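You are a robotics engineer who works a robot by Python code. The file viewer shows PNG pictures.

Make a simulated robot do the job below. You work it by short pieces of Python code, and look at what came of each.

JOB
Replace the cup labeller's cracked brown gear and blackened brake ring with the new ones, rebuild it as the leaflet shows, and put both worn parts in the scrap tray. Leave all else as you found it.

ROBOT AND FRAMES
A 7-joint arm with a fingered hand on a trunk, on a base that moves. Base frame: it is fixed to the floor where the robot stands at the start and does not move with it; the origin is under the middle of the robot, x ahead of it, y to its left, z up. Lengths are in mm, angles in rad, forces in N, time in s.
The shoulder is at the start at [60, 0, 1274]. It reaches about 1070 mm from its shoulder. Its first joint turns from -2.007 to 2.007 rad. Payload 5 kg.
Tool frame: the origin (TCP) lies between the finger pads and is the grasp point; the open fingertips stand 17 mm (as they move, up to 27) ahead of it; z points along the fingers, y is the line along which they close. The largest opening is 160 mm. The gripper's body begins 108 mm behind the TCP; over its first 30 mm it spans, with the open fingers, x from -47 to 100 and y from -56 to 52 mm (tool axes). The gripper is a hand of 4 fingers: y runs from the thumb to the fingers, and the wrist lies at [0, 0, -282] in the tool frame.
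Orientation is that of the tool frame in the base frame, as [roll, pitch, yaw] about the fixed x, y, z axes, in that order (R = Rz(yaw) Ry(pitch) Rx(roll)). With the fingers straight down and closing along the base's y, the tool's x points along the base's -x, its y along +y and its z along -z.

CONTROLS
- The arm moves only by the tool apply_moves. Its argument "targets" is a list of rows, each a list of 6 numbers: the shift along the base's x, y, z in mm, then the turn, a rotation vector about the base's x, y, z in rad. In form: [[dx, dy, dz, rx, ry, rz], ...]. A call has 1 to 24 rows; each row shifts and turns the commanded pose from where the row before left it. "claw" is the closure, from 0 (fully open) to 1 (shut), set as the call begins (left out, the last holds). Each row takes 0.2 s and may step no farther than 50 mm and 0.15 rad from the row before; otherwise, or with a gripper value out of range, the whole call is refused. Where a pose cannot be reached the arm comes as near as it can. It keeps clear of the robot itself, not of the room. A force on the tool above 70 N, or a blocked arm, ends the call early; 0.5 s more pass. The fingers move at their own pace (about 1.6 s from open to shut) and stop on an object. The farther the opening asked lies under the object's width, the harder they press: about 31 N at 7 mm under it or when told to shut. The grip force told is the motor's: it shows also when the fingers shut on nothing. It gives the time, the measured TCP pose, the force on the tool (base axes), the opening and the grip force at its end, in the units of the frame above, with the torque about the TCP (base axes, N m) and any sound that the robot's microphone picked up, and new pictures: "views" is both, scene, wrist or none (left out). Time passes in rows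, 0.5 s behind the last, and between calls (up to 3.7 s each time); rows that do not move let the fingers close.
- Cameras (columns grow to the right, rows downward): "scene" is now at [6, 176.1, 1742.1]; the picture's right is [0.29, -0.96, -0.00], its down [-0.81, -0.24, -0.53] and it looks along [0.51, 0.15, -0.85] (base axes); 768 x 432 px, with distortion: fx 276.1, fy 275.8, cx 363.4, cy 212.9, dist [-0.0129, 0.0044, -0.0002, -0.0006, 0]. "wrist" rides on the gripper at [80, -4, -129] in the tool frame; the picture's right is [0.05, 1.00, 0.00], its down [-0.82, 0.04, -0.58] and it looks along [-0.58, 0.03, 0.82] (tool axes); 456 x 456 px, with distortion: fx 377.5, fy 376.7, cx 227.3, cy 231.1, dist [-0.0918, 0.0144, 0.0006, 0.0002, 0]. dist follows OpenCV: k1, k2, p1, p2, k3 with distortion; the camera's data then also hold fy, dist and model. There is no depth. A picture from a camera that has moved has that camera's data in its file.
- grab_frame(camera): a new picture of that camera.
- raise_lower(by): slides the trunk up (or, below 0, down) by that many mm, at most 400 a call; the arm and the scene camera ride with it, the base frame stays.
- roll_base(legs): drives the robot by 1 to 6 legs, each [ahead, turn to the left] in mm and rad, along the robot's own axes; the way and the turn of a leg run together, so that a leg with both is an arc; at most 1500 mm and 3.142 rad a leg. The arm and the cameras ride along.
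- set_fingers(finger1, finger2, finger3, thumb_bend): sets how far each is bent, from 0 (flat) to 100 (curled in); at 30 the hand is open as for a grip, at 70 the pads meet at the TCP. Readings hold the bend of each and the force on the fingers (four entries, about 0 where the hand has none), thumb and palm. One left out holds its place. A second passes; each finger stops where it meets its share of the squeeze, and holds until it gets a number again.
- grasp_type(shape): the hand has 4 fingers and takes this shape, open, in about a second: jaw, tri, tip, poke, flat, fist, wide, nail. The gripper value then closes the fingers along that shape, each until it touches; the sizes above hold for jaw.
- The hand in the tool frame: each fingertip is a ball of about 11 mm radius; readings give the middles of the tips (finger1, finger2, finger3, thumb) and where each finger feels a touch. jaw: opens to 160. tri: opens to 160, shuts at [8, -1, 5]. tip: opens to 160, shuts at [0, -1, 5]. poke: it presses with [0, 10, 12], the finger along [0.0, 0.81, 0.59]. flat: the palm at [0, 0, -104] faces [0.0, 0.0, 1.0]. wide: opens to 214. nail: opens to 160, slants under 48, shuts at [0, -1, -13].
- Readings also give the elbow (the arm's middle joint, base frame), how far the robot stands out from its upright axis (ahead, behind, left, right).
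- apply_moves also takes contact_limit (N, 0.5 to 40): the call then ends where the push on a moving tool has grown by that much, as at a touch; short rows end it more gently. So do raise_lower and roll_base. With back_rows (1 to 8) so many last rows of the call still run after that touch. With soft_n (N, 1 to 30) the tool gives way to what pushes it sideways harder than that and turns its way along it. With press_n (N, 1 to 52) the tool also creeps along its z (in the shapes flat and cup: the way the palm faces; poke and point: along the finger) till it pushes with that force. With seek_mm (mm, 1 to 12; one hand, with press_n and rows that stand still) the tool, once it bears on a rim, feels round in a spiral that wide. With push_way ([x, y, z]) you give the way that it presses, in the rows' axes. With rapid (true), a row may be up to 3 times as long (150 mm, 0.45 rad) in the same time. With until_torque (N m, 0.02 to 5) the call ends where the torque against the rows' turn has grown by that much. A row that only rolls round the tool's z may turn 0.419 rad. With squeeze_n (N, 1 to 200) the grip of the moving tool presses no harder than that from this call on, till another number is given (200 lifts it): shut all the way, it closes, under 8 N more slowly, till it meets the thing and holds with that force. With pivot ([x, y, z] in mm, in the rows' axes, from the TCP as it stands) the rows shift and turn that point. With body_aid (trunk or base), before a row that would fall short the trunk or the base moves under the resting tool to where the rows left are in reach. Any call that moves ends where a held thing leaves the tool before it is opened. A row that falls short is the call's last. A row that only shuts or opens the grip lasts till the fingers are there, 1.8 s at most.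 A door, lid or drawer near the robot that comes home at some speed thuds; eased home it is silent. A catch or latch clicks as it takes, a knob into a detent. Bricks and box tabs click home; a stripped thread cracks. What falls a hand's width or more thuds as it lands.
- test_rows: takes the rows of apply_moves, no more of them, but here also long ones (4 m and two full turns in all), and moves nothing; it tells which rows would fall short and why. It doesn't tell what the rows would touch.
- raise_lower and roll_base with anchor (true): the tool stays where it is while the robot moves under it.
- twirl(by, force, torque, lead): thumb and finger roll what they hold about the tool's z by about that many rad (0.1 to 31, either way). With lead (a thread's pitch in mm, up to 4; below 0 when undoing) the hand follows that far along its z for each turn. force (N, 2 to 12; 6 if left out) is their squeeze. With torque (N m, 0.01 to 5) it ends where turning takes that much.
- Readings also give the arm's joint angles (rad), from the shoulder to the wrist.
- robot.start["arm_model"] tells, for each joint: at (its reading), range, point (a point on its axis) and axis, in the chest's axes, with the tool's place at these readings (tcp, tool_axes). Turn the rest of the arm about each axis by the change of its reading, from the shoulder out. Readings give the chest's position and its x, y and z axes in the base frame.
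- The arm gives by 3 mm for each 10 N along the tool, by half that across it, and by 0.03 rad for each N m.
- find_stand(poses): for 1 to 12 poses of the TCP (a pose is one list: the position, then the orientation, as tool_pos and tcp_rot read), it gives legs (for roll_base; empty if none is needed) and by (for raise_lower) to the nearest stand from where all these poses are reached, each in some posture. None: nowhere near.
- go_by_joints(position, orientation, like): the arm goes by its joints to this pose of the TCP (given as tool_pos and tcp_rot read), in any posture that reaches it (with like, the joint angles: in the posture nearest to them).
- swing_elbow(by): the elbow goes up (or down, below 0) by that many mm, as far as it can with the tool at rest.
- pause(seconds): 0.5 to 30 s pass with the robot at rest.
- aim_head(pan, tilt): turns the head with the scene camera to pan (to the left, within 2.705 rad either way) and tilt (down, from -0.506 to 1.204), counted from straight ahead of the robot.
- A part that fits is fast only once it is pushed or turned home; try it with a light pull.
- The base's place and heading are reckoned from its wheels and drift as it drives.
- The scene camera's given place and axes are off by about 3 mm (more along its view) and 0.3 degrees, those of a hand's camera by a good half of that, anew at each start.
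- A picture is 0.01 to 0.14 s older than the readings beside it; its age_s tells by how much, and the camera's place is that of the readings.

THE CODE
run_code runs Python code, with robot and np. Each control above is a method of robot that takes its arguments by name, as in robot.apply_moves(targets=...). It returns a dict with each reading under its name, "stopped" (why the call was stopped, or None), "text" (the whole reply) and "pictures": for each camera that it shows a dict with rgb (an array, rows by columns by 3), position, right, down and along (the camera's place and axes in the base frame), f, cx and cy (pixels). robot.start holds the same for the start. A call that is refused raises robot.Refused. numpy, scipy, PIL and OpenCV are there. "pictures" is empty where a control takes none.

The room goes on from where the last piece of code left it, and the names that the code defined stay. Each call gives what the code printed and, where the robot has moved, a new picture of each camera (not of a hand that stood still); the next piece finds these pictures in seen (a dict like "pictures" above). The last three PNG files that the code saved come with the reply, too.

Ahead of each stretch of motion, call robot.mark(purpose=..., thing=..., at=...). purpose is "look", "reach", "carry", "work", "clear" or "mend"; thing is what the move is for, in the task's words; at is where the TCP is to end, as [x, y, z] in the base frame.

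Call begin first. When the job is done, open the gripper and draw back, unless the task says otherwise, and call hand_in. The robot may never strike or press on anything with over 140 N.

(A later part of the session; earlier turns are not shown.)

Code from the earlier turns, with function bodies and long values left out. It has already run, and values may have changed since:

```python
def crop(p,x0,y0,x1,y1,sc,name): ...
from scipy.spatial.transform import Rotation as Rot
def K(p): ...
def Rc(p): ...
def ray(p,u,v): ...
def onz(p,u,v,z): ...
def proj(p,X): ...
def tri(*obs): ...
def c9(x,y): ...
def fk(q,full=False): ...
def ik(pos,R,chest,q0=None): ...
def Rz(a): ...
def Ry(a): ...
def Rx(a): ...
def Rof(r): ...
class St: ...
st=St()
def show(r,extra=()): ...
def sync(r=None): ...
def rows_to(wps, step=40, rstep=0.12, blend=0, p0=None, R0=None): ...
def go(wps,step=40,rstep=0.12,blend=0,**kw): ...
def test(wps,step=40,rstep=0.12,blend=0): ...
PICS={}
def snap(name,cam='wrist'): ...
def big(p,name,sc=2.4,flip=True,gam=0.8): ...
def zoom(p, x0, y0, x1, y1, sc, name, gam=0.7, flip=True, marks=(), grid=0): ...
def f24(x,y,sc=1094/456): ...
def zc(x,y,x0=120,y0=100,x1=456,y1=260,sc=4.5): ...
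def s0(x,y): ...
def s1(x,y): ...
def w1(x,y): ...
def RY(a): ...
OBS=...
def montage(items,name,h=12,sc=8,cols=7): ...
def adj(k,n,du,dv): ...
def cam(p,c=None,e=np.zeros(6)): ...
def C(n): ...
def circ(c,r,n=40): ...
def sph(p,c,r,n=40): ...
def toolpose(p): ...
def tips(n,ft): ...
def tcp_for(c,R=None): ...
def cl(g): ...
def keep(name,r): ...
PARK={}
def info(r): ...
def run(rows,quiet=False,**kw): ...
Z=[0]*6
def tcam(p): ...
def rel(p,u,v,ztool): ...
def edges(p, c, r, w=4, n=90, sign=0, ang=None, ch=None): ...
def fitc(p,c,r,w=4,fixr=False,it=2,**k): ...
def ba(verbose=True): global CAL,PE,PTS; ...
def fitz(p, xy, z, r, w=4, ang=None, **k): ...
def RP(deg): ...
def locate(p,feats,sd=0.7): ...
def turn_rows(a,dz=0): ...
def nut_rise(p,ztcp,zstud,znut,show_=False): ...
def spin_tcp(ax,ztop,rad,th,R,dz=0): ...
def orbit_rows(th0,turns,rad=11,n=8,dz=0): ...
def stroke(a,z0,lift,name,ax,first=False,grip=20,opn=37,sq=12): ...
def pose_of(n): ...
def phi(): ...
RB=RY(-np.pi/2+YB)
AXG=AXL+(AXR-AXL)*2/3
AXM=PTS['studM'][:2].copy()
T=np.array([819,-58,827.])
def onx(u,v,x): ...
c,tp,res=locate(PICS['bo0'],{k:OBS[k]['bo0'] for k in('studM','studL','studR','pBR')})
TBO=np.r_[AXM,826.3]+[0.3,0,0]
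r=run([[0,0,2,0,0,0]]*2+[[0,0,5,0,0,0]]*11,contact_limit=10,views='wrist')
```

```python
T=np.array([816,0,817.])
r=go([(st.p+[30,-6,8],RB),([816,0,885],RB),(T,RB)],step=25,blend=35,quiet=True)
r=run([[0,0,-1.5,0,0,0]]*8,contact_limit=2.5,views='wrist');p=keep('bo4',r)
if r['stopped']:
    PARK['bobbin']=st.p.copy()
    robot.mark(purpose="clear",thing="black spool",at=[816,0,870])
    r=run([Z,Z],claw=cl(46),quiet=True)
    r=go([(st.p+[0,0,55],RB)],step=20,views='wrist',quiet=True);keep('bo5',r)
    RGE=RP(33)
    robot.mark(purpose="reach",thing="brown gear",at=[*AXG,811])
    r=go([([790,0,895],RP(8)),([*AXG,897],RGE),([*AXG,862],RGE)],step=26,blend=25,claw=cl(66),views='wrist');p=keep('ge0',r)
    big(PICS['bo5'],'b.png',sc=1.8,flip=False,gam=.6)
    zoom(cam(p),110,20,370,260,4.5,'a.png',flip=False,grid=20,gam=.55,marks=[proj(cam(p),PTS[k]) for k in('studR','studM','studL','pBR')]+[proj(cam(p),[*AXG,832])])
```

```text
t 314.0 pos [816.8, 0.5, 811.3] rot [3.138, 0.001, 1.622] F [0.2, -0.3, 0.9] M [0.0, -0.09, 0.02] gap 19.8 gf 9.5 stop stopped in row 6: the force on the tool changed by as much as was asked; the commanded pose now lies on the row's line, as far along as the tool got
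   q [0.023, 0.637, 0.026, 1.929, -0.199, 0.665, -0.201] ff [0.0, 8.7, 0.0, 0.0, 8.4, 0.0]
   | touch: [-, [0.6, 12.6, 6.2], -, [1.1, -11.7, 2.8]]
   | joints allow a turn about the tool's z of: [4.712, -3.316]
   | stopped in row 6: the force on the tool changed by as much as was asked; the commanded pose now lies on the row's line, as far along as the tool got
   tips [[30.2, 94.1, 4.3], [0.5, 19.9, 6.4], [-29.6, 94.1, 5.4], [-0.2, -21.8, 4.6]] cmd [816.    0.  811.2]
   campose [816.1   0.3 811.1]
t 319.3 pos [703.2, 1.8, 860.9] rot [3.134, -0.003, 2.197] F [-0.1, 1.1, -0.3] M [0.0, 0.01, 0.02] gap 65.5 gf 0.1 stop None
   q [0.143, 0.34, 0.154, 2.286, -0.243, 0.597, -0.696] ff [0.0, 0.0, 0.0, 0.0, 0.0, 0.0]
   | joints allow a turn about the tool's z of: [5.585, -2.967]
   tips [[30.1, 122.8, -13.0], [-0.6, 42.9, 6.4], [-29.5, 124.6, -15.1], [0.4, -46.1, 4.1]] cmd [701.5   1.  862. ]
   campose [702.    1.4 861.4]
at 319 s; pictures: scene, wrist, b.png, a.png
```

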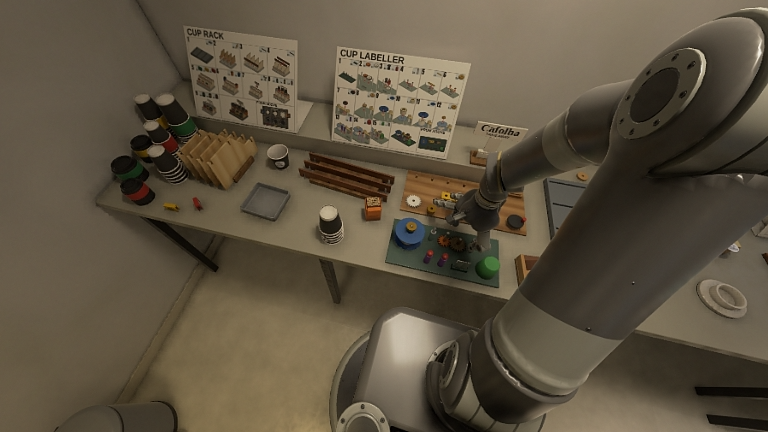

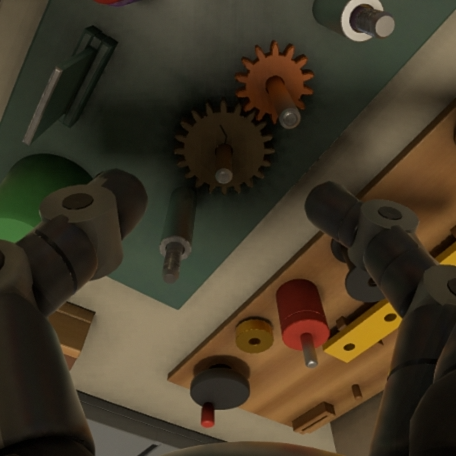

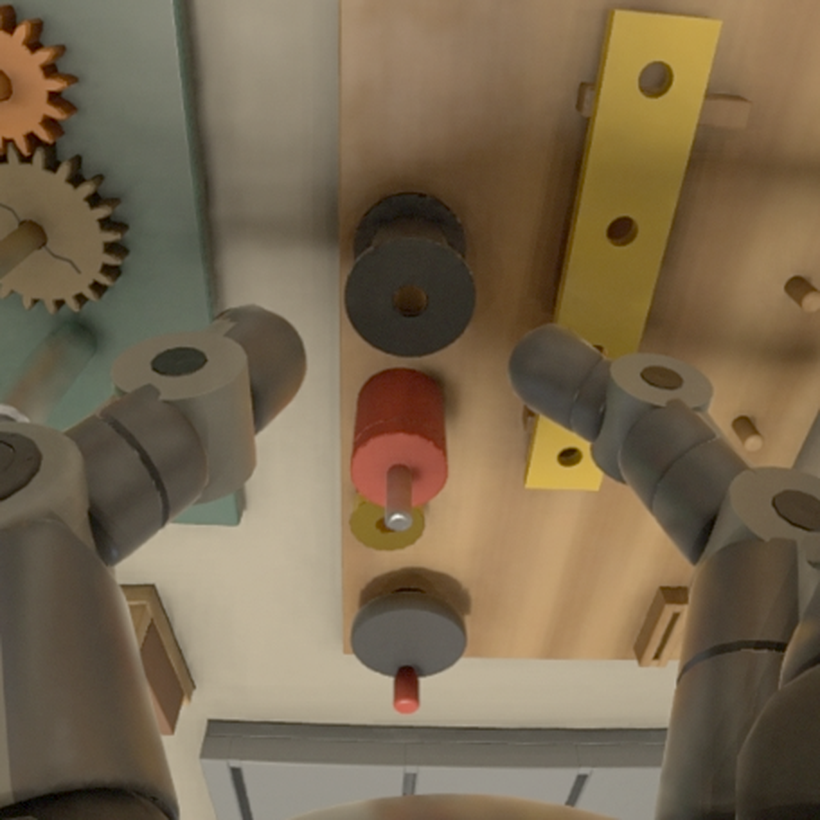

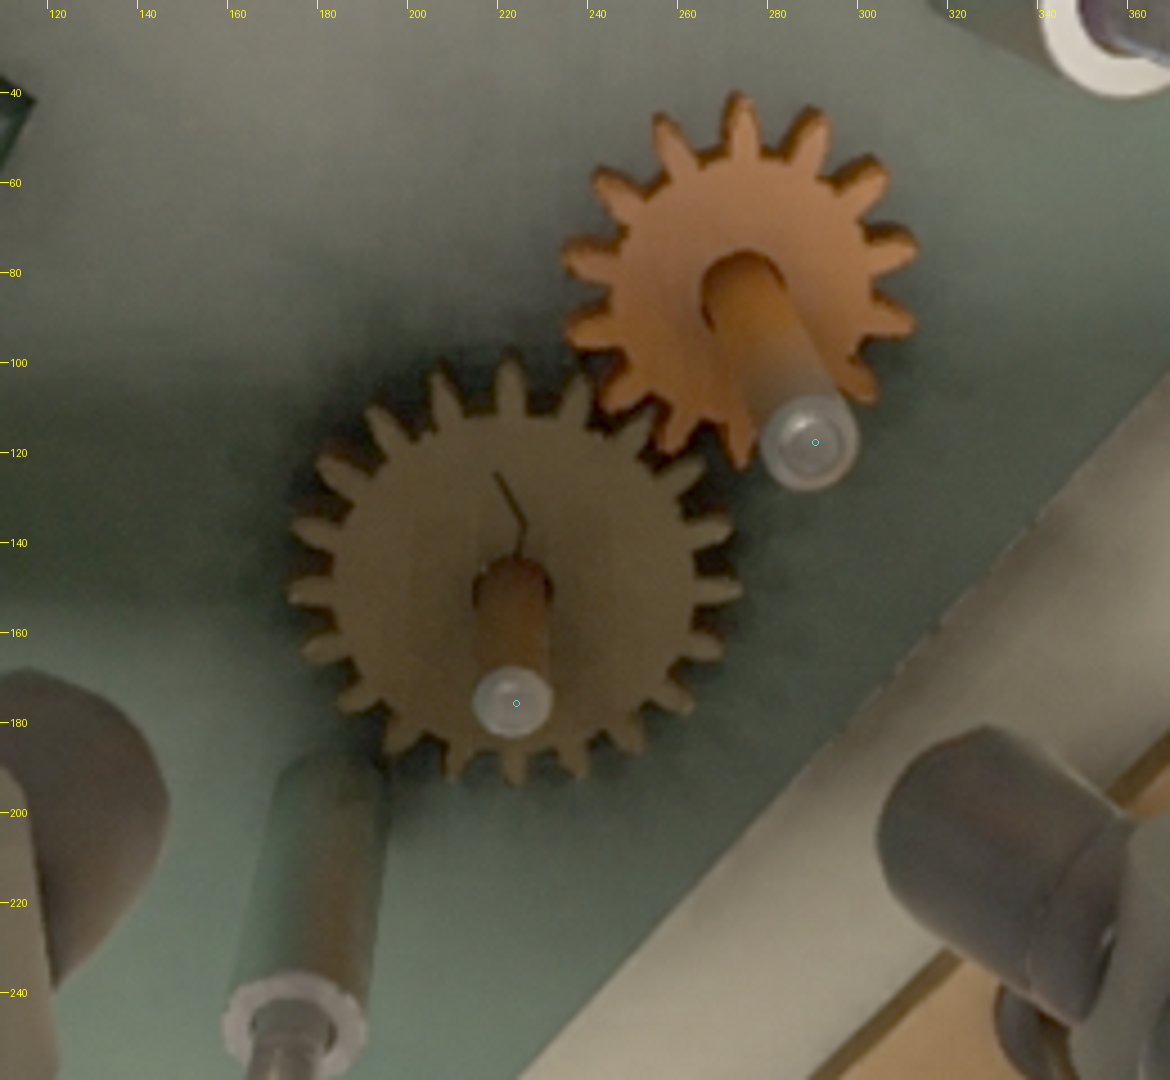

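```python
from scipy.ndimage import map_coordinates
def phase(c,cen,z,N,r0,r1,sgn=1,ang=None,feat=None):
    a=c['rgb'].astype(np.float32);g=a.mean(2) if feat is None else feat(a)
    t=np.radians(np.arange(0,360,1.0) if ang is None else ang);v=0
    for rr in np.linspace(r0,r1,4):
        U=proj(c,np.c_[cen[0]+rr*np.cos(t),cen[1]+rr*np.sin(t),np.full(len(t),z)]);v=v+map_coordinates(g,[U[:,1],U[:,0]],order=1,mode='nearest')
    from scipy.ndimage import uniform_filter1d
    v=v-uniform_filter1d(v,int(round(360/N)),mode='wrap' if ang is None else 'nearest')
    s_=(sgn*v*np.exp(1j*N*t)).sum()
    return round(float(np.degrees(np.angle(s_))/N%(360/N)),2),round(float(abs(s_)/len(t)),1)
OBS['studM']['ge0']=(289.7,118);OBS['pinG']={'ge0':(223.4,176.3),'bo0':(222.2,229)};OBS['studR']['ge0']=(170.3,277);OBS['pBR']['ge0']=(180.5,310);OBS['studL']['ge0']=(384.5,26.5)
montage([(k,PICS['ge0'],OBS[k]['ge0']) for k in('studM','pinG','studR','pBR','studL')]+[('pinG',PICS['bo0'],OBS['pinG']['bo0'])],'a.png')
ba(False);print({k:PTS[k].round(1) for k in('studL','studM','pinG','studR')},pose_of('ge0'))
c=C('ge0');red=lambda a:a[...,0]-a[...,1]
print('brown',phase(c,AXG,801.4,20,23,25.5,feat=red),'orange',phase(c,AXM,801.4,14,15.5,18,feat=red))
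print('white',phase(C('lab1'),PTS['gear'],796.5,20,23,25.5))
def syncR(*rs):
    Rs=[]
    for r_ in rs:
        Rs.append(Rof(r_))
        if r_['pictures'].get('wrist'): Rs.append(toolpose(r_['pictures']['wrist'])[1])
    Rm=Rot.from_matrix(Rs).mean().as_matrix();print('R err',Rot.from_matrix(Rm@st.R.T).as_rotvec().round(4).tolist());return Rm
Rm=syncR(st.r)
```

```text
cal [ 0.63 -0.16 -0.39 -0.77 -2.28  1.55] sd [0.36 0.94 1.25 1.51 1.19 1.35]
{'studL': array([697.4,  85.4, 865. ]), 'studM': array([699.5,  43.6, 852. ]), 'pinG': array([701.7,  -0.1, 830.6]), 'studR': array([703.6, -41.4, 864.4])} [701.67   1.77 862.44]
brown (2.27, 6.3) orange (3.14, 34.6)
white (2.92, 93.4)
R err [0.0051, -0.005, -0.0026]
at 319 s; pictures: a.png
```

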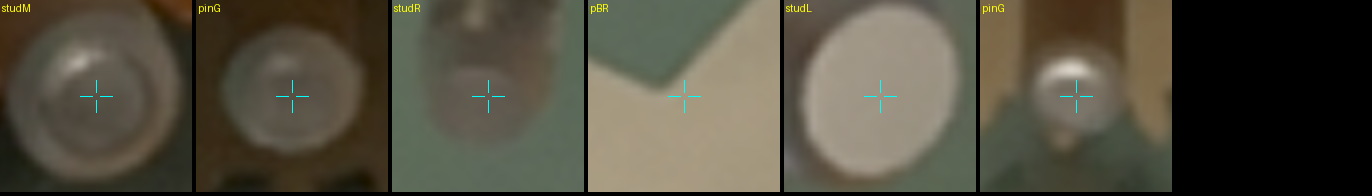

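```python
adj('pBR','ge0',-2.6,-.6);adj('studR','ge0',0,.8);adj('studL','ge0',0,-.7);adj('studM','ge0',0,.3)
ba(False);print({k:PTS[k].round(1) for k in('studL','studM','pinG','studR')},pose_of('ge0'))
st.R=Rot.from_rotvec([0.004,-0.004,-0.002]).as_matrix()@st.R
st.p=st.p+0.7*((2*pose_of('ge0')+np.array(st.r['tool_pos']))/3-st.p);print(st.p)
AXG=np.array([701.5,0.9]);RGE=RP(44.3)
r=go([([*(AXG+[.2,.2]),835],RGE),([*(AXG+[.2,.2]),816],RGE)],step=14,views='wrist');keep('ge1',r)
r=run([[0,0,-1.2,0,0,0]]*8,contact_limit=2,views='wrist');p=keep('ge2',r)
big(p,'a.png',flip=False,gam=.55)
```

```text
cal [ 0.61 -0.15 -0.39 -0.99 -2.18  1.53] sd [0.36 0.94 1.25 1.51 1.17 1.34]
{'studL': array([697.4,  85.3, 865. ]), 'studM': array([699.5,  43.6, 852.2]), 'pinG': array([701.6,   0.5, 831.5]), 'studR': array([703.6, -41.3, 864.7])} [701.83   1.68 861.92]
[702.05   1.5  861.71]
t 320.6 pos [702.9, 0.4, 817.4] rot [-3.137, -0.001, 2.393] F [-1.0, -0.4, 0.0] M [0.01, -0.01, -0.03] gap 65.5 gf 0.1 stop None
   q [0.143, 0.457, 0.159, 2.285, -0.302, 0.48, -0.78] ff [0.1, 0.1, 0.1, 0.0, 0.1, 0.0]
   | joints allow a turn about the tool's z of: [5.585, -2.793]
   tips [[30.1, 122.8, -13.0], [-0.6, 42.9, 6.4], [-29.5, 124.6, -15.1], [0.4, -46.1, 4.1]] cmd [701.7   1.1 816. ]
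   campose [702.9   0.3 815.6]
t 322.5 pos [701.8, 2.0, 810.6] rot [-3.139, 0.001, 2.393] F [-0.1, -0.8, 1.3] M [0.03, -0.01, -0.01] gap 65.7 gf 0.2 stop stopped in row 7: the force on the tool changed by as much as was asked; the commanded pose now lies on the row's line, as far along as the tool got
   q [0.14, 0.471, 0.154, 2.286, -0.302, 0.459, -0.768] ff [0.1, 1.3, 0.0, 0.1, 0.0, 0.1]
   | touch: [-, [-0.5, 43.3, 18.9], -, -]
   | joints allow a turn about the tool's z of: [5.585, -2.793]
   | stopped in row 7: the force on the tool changed by as much as was asked; the commanded pose now lies on the row's line, as far along as the tool got
   tips [[30.1, 122.8, -13.0], [-0.6, 42.9, 6.4], [-29.5, 124.6, -15.1], [0.4, -46.1, 4.1]] cmd [701.7   1.1 810.6]
   campose [701.2   1.2 810.7]
at 323 s; pictures: scene, wrist, a.png
```

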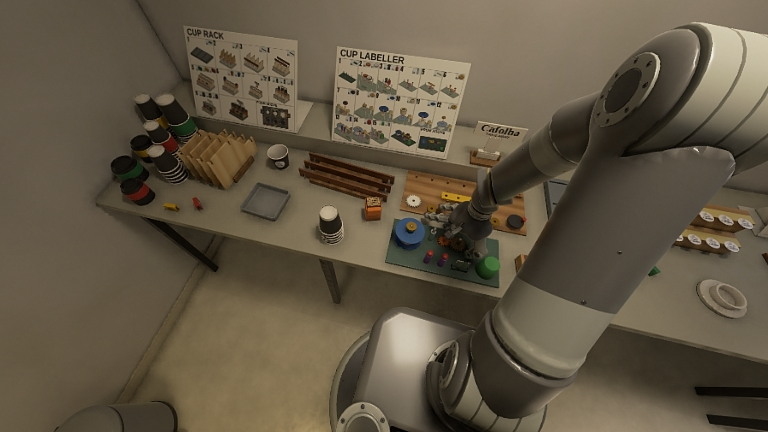

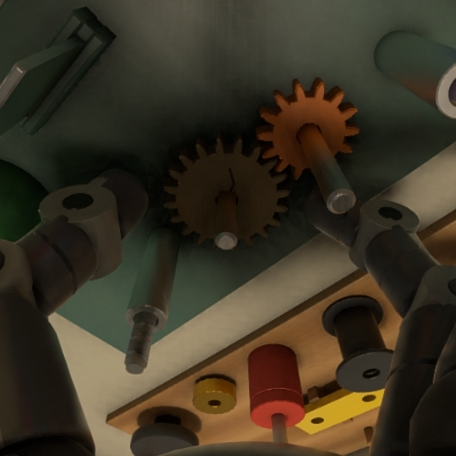

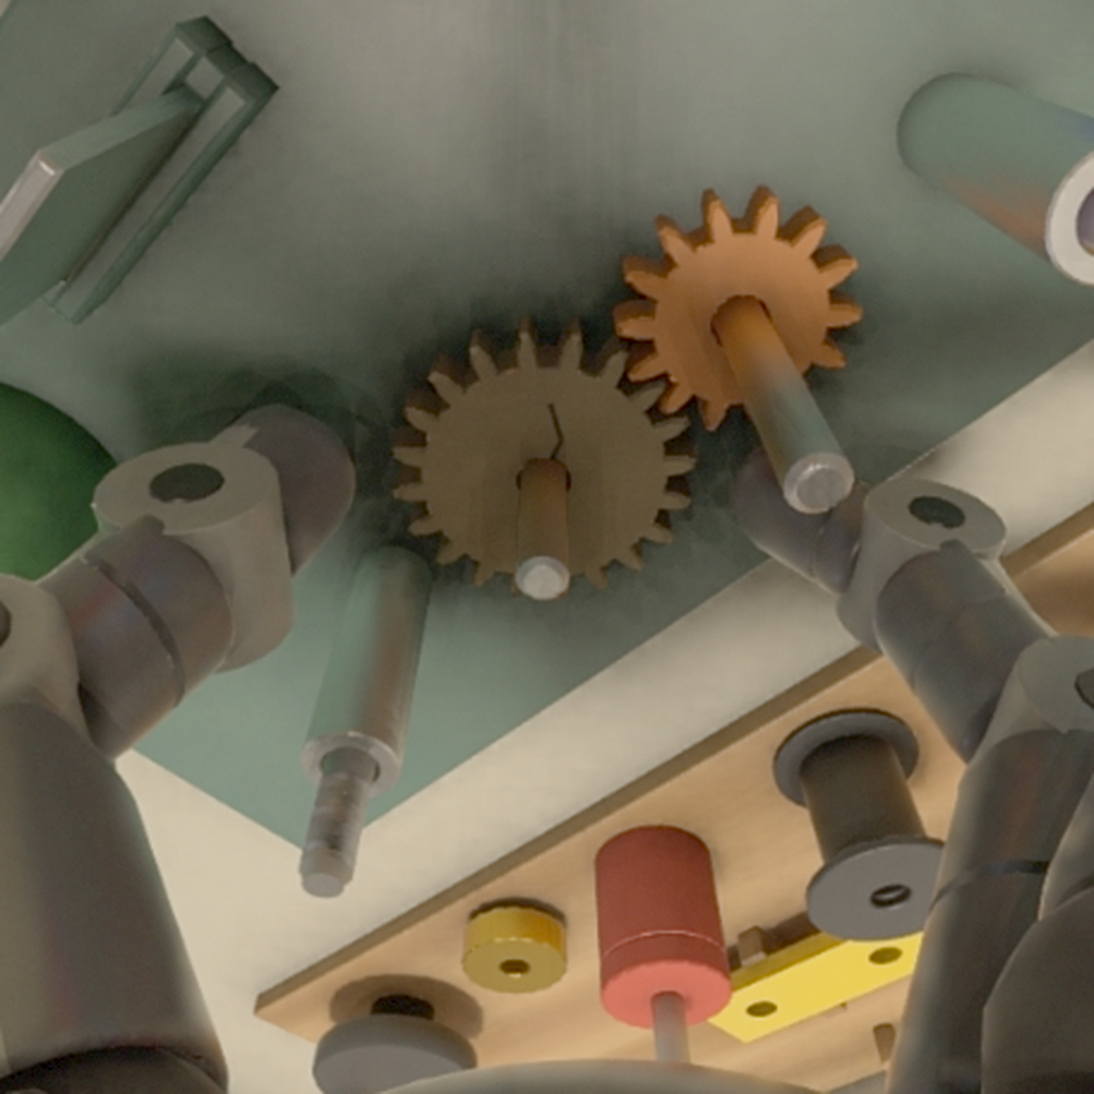

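```python
robot.mark(purpose="carry",thing="brown gear",at=[682,663,815])
r=run([[0,0,0.5,0,0,0],Z,Z,Z],claw=cl(40),squeeze_n=12,views='wrist');keep('ge3',r)
r=run([[0,0,2,0,0,0]]*3+[[0,0,4,0,0,0]]*2,contact_limit=6,views='wrist');p=keep('ge4',r)
montage([(n,PICS[n],(225.5,190)) for n in ['ge2','ge3','ge4']],'a.png',h=120,sc=2,cols=3)
Sn=robot.grab_frame(camera='scene')['pictures']['scene']
zoom(Sn,220,160,400,260,7,'b.png',flip=False,grid=20,gam=.8)
```

```text
t 324.2 pos [702.1, -0.2, 812.0] rot [-3.138, -0.001, 2.395] F [0.4, 0.4, 1.3] M [0.0, 0.02, 0.04] gap 46.4 gf 5.1 stop None
   q [0.14, 0.471, 0.154, 2.285, -0.304, 0.463, -0.77] ff [0.0, 4.4, 0.0, 0.0, 4.0, 0.1]
   | mean force: [0.05, 0.2, 0.77]
   | touch: [-, [-0.4, 27.1, 9.9], -, [0.0, -26.9, 10.0]]
   | joints allow a turn about the tool's z of: [5.585, -2.793]
   tips [[30.4, 109.7, -3.6], [-0.1, 34.0, 6.0], [-29.4, 111.9, -5.1], [-0.5, -36.3, 3.0]] cmd [701.7   1.1 811.1]
   campose [701.3   0.7 810.9]
t 325.7 pos [701.9, -0.4, 818.6] rot [-3.139, -0.001, 2.394] F [-0.5, 0.9, 0.9] M [0.02, -0.02, -0.02] gap 40.2 gf 0.0 stop stopped in row 5: the held thing left the tool; the commanded pose is now the measured one
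   q [0.147, 0.452, 0.161, 2.285, -0.302, 0.485, -0.784] ff [0.1, 0.0, 0.0, 0.0, 0.0, 0.0]
   | joints allow a turn about the tool's z of: [5.585, -2.793]
   | stopped in row 5: the held thing left the tool; the commanded pose is now the measured one
   tips [[29.5, 117.2, -7.6], [-0.5, 31.4, 6.2], [-30.4, 124.0, -15.2], [-0.3, -31.5, 3.5]] cmd [701.7   1.1 818.5]
   campose [701.   -0.8 818.4]
at 326 s; pictures: scene, wrist, a.png, b.png
```

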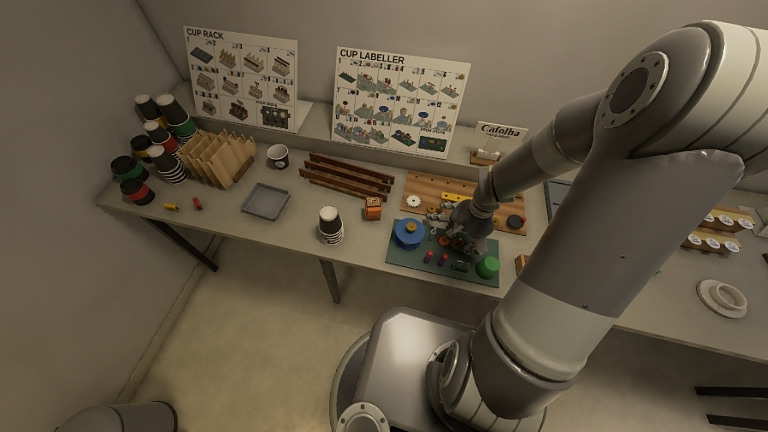

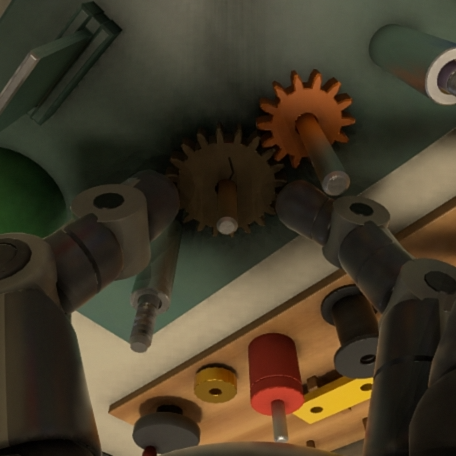

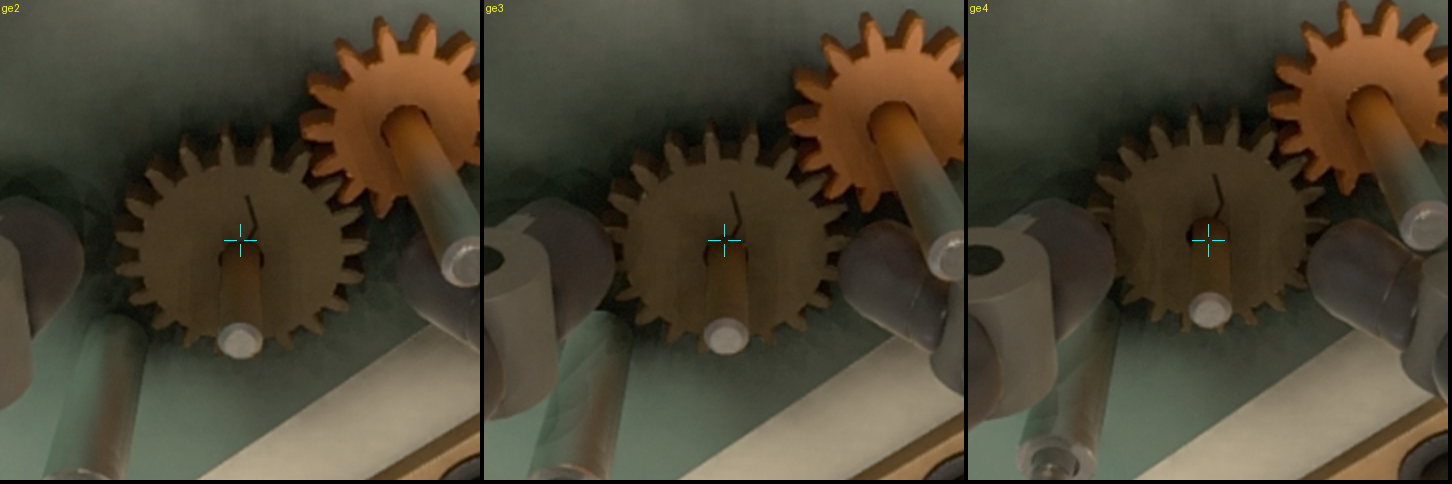

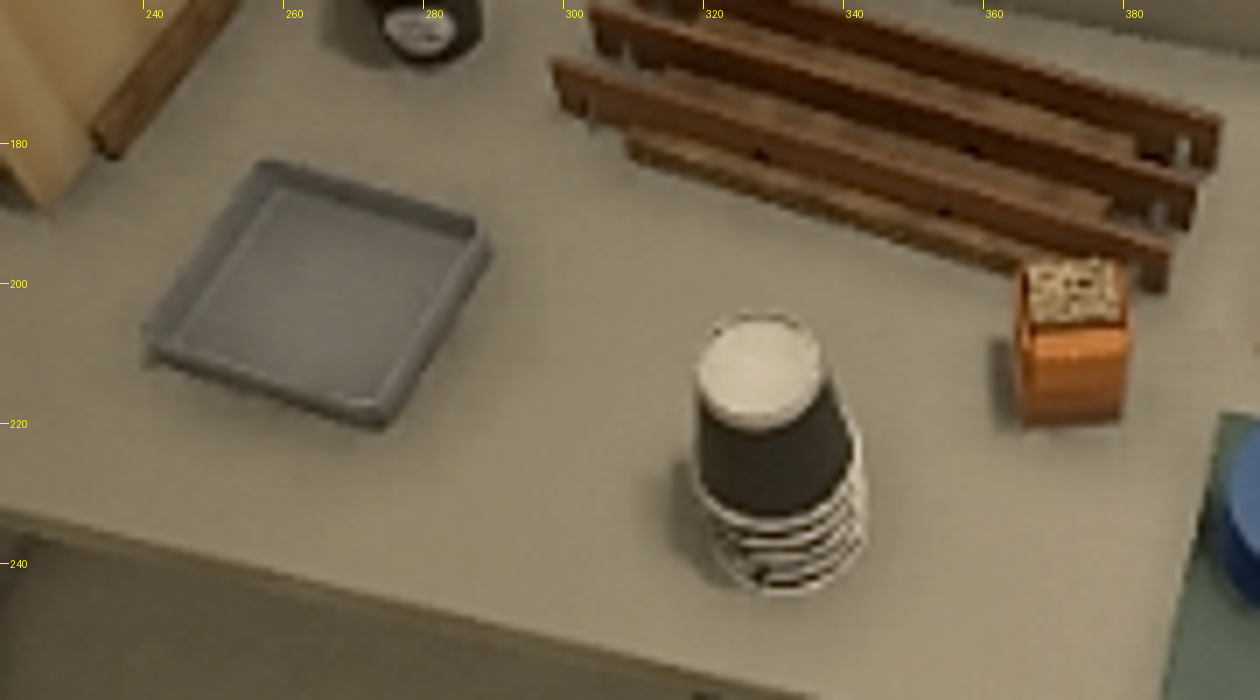

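```python
st.p=st.m.copy()
robot.mark(purpose="mend",thing="brown gear",at=[*AXG,872])
r=go([([*AXG,872],RGE)],step=20,claw=cl(70),quiet=True)
r=robot.grasp_type(shape='nail');st.r=r;show(r,('fingertips','bend'))
r=go([([*AXG,868],RGE)],claw=cl(62),squeeze_n=200,quiet=True)
r=run([Z],claw=cl(62),views='wrist');p=keep('ge5',r);print(r['bend'])
big(p,'a.png',flip=False,gam=.55)
```

```text
t 327.9 pos [702.8, 3.1, 872.5] rot [-3.139, -0.001, 2.394] F [-0.5, -0.2, 0.4] M [0.0, 0.02, 0.01] gap 160.0 gf 0.1 stop None
   q [0.182, 0.323, 0.202, 2.279, -0.291, 0.641, -0.869] ff [0.0, 0.1, 0.0, 0.1, 0.0, 0.0]
   | bend: [3.0, 30.0, 1.0, 31.0]
   | fingertips: [[29.7, 121.8, -11.9], [0.3, 90.6, 7.4], [-31.1, 125.6, -14.8], [0.5, -91.2, 5.9]]
t 329.4 pos [701.9, 2.0, 867.1] rot [-3.139, 0.0, 2.392] F [0.2, 0.5, -0.9] M [-0.02, -0.03, 0.02] gap 83.8 gf 0.0 stop None
   q [0.18, 0.332, 0.201, 2.279, -0.291, 0.63, -0.862] ff [0.1, 0.0, 0.0, 0.1, 0.0, 0.0]
   | mean force: [0.0, -0.2, -0.14]
   | joints allow a turn about the tool's z of: [5.76, -2.793]
   tips [[30.7, 121.6, -11.2], [-0.3, 45.3, 2.3], [-31.1, 125.6, -14.8], [-0.1, -61.0, 4.0]] cmd [701.5   0.9 868. ]
   campose [700.8   1.1 868.4]
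[4.0, 54.0, 1.0, 45.0]
at 330 s; pictures: scene, wrist, a.png
```

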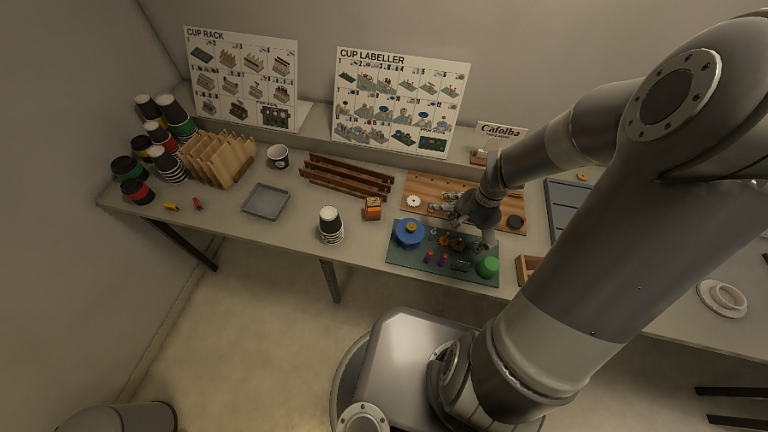

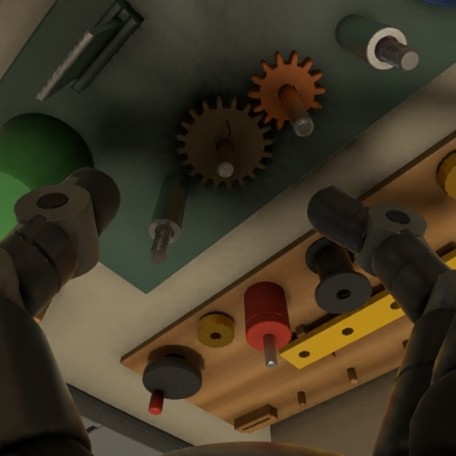

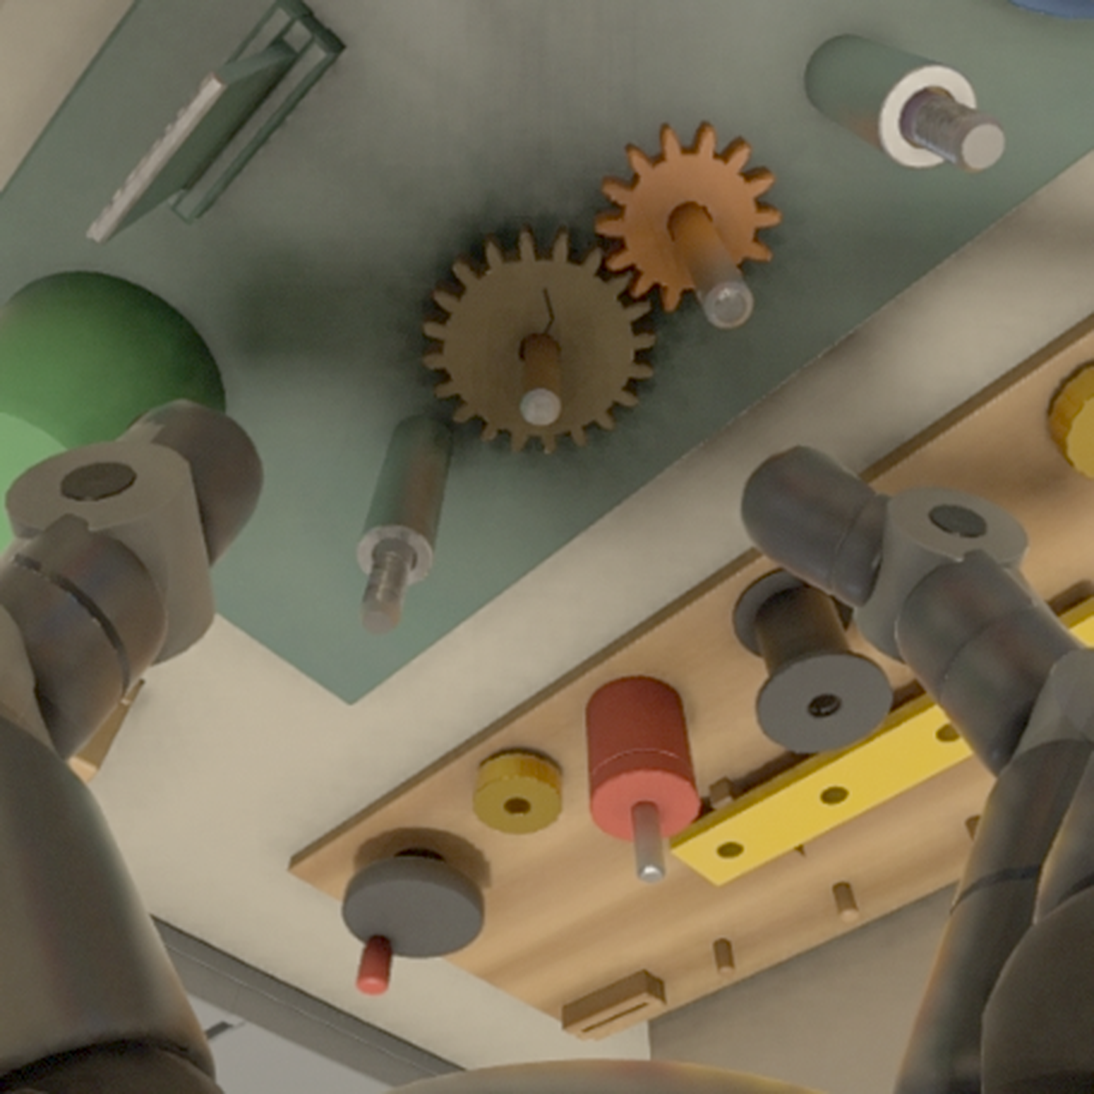

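```python
r=run([Z,Z,Z],views='wrist');p=keep('ge6',r);print(r['bend'])
big(p,'a.png',flip=False,gam=.55)
```

```text
t 330.8 pos [701.9, 2.0, 867.1] rot [-3.139, 0.0, 2.392] F [0.0, -1.0, -0.2] M [0.0, -0.03, 0.02] gap 62.4 gf 0.2 stop None
   q [0.18, 0.332, 0.201, 2.279, -0.291, 0.63, -0.862] ff [0.0, 0.0, 0.1, 0.0, 0.0, 0.0]
   | mean force: [0.47, 0.08, 0.37]
   | joints allow a turn about the tool's z of: [5.76, -2.793]
   tips [[29.9, 122.4, -11.9], [-0.1, 41.4, 0.1], [-31.1, 125.6, -14.8], [0.5, -43.7, -2.0]] cmd [701.5   0.9 868. ]
   campose [700.9   1.1 868.4]
[3.0, 56.0, 1.0, 45.0]
at 331 s; pictures: scene, wrist, a.png
```

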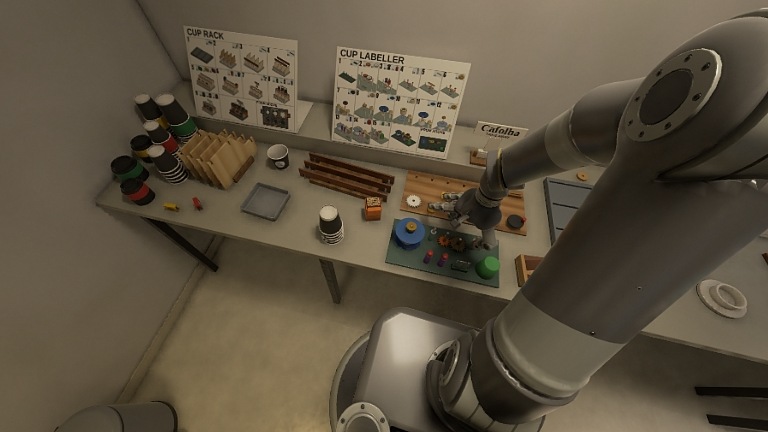

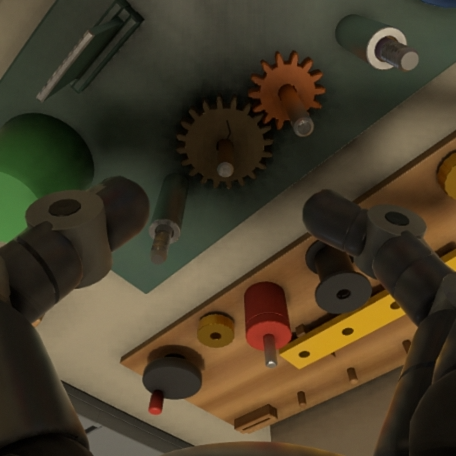

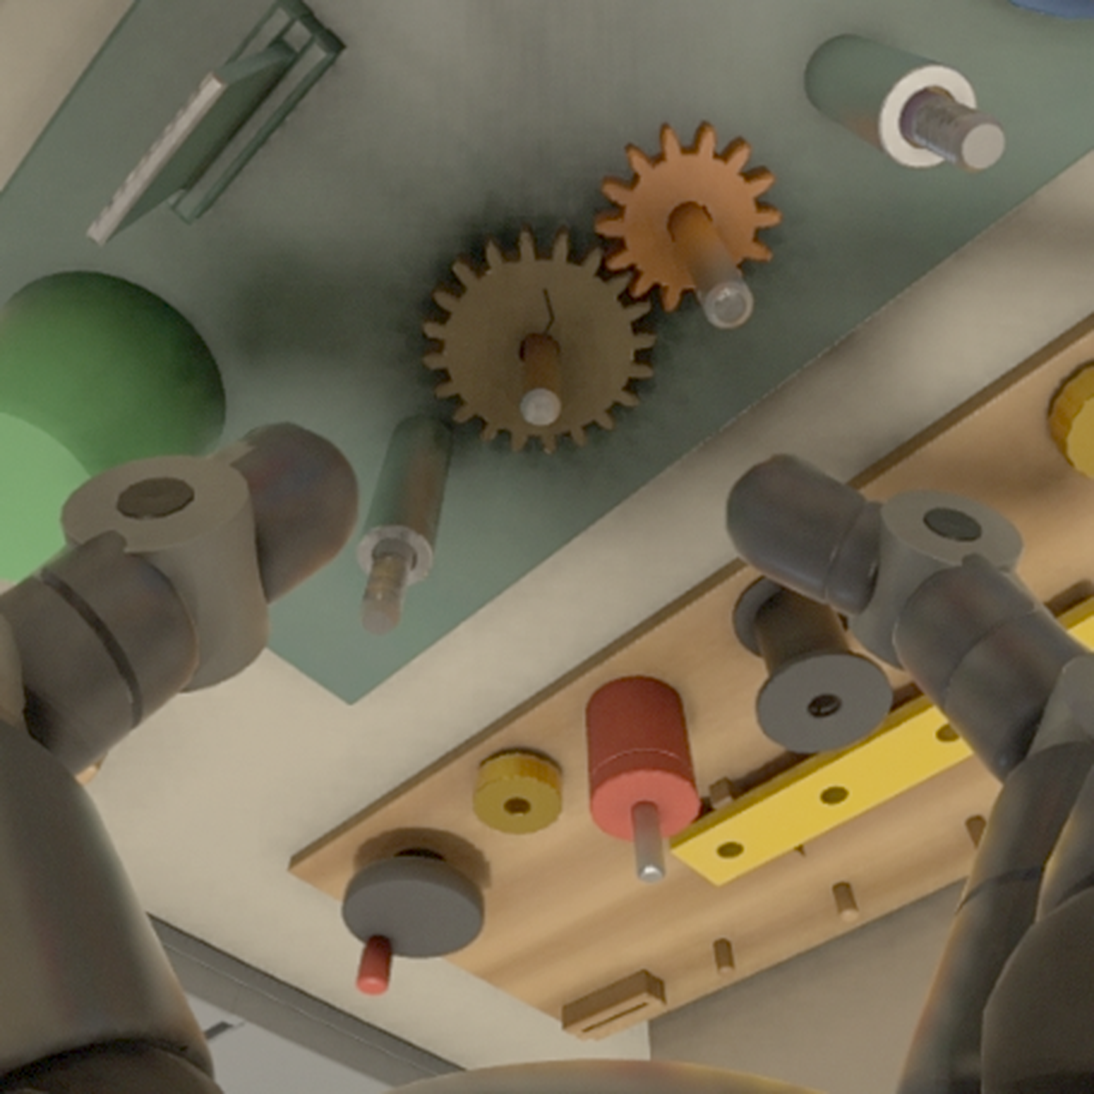

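```python
r=robot.set_fingers(finger1=0,finger2=69,finger3=0,thumb_bend=39);st.r=r;show(r,('fingertips','bend','shape'))
YO=-29.5
def tcp_asym(ax,z,R): return np.r_[ax,z]-R@np.array([0,YO,0])
T=tcp_asym(AXG,836,RGE)
robot.mark(purpose="reach",thing="brown gear",at=tcp_asym(AXG,809,RGE).tolist())
r=go([(tcp_asym(AXG,864,RGE),RGE),(T,RGE)],step=14,blend=10,views='wrist');p=keep('ge7',r);print(r['bend'])
big(p,'a.png',flip=False,gam=.55)
```

```text
t 332.1 pos [701.9, 2.0, 867.1] rot [-3.139, 0.0, 2.392] F [0.7, 0.0, -0.8] M [0.01, 0.02, 0.03] gap 186.8 gf 0.0 stop None
   q [0.18, 0.332, 0.201, 2.279, -0.291, 0.63, -0.862] ff [0.1, 0.0, 0.1, 0.1, 0.0, 0.1]
   | mean force: [-0.19, -0.11, 0.09]
   | shape: fingers
   | bend: [0.0, 65.0, 0.0, 42.0]
   | fingertips: [[29.7, 125.6, -14.6], [-0.2, 20.3, 7.9], [-29.7, 126.3, -17.6], [0.3, -73.5, 3.7]]
t 333.6 pos [722.1, 23.8, 835.3] rot [-3.139, 0.0, 2.392] F [0.8, 0.7, -0.2] M [0.0, -0.01, -0.04] gap 189.4 gf 0.1 stop None
   q [0.106, 0.445, 0.182, 2.222, -0.316, 0.569, -0.759] ff [0.0, 0.0, 0.0, 0.1, 0.1, 0.0]
   | joints allow a turn about the tool's z of: [5.585, -2.793]
   tips [[29.7, 125.6, -14.6], [0.0, 12.2, 7.1], [-29.7, 126.3, -17.6], [0.4, -75.9, 3.6]] cmd [721.5  22.6 836. ]
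   campose [722.3  24.4 835.4]
[0.0, 69.0, 0.0, 41.0]
at 334 s; pictures: scene, wrist, a.png
```

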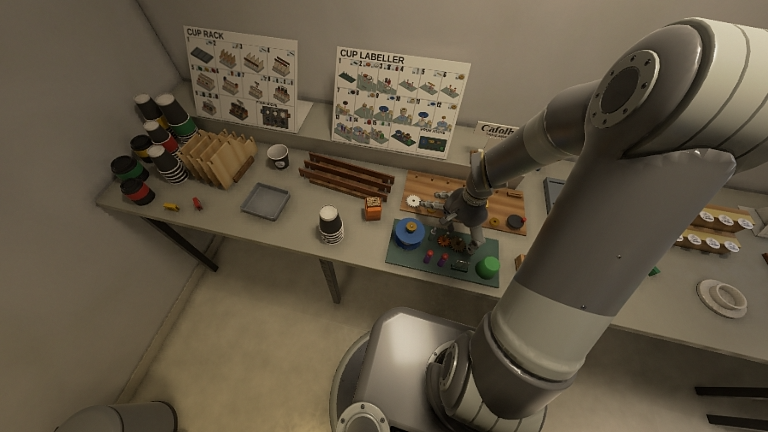

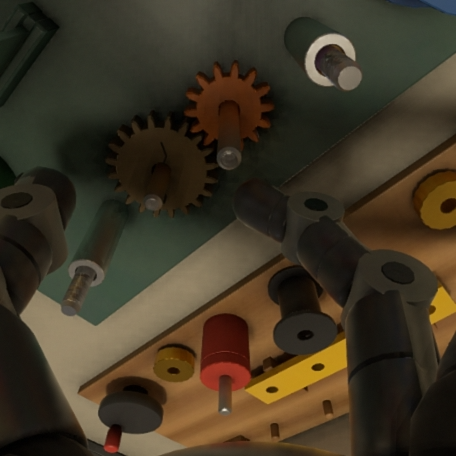

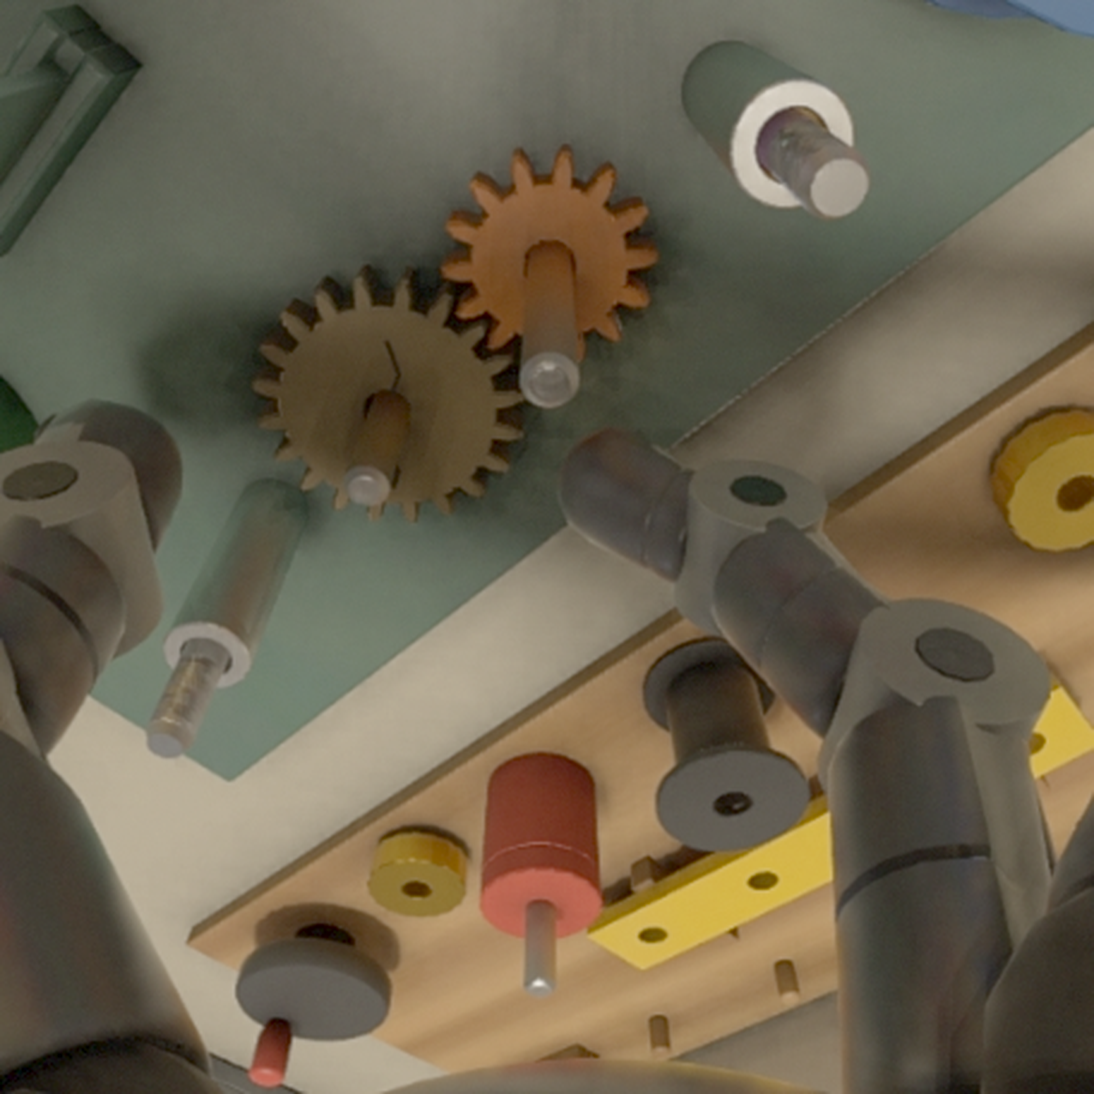

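```python
c,tp,res=locate(p,{'studM':(549/2.4-.5,381/2.4-.5),'studL':(839/2.4-.5,186/2.4-.5),'pinG':(367/2.4-.5,488/2.4-.5),'pBR':(231/2.4-.5,781/2.4-.5),'studR':(166/2.4-.5,745/2.4-.5)});print(tp,res)
st.p=st.p+0.7*((2*tp+np.array(st.r['tool_pos']))/3-st.p);print(st.p)
TILT=-0.037
def asym(ax,ztop,R,yo=-30.2,zo=7.5):
    # tool pose that has the part's top centre at tool (0,yo,zo)
    Rt=R@Rx(TILT);return np.r_[ax,ztop]-Rt@np.array([0,yo,zo]),Rt
T,Rt=asym(AXG,801.5+5,RGE)
r=go([(T,Rt)],step=10,quiet=True)
r=run([[0,0,-1.2,0,0,0]]*9,contact_limit=3,views='wrist');p=keep('ge8',r)
big(p,'a.png',flip=False,gam=.55)
```

```text
[721.7   23.41 835.11] [ 0.4 -0.2 -0.   0.2 -0.6  0.1  0.3  0.3 -0.1 -0.3]
[721.74  23.25 835.42]
t 336.6 pos [723.0, 23.3, 810.9] rot [3.114, -0.001, 2.392] F [0.2, 0.1, 0.2] M [-0.01, 0.05, -0.01] gap 197.8 gf 0.5 stop stopped in row 7: the force on the tool changed by as much as was asked; the commanded pose now lies on the row's line, as far along as the tool got
   q [0.124, 0.497, 0.183, 2.241, -0.29, 0.459, -0.744] ff [0.1, 0.2, 0.0, 0.0, 0.5, 0.0]
   | touch: [-, -, -, [0.7, -85.0, 15.7]]
   | joints allow a turn about the tool's z of: [5.411, -2.793]
   | stopped in row 7: the force on the tool changed by as much as was asked; the commanded pose now lies on the row's line, as far along as the tool got
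   tips [[29.7, 125.6, -14.6], [0.2, 13.0, 6.2], [-29.7, 126.3, -17.6], [-0.1, -83.9, 3.5]] cmd [721.8  22.9 810.8]
   campose [721.7  23.3 810.6]
at 337 s; pictures: scene, wrist, a.png
```

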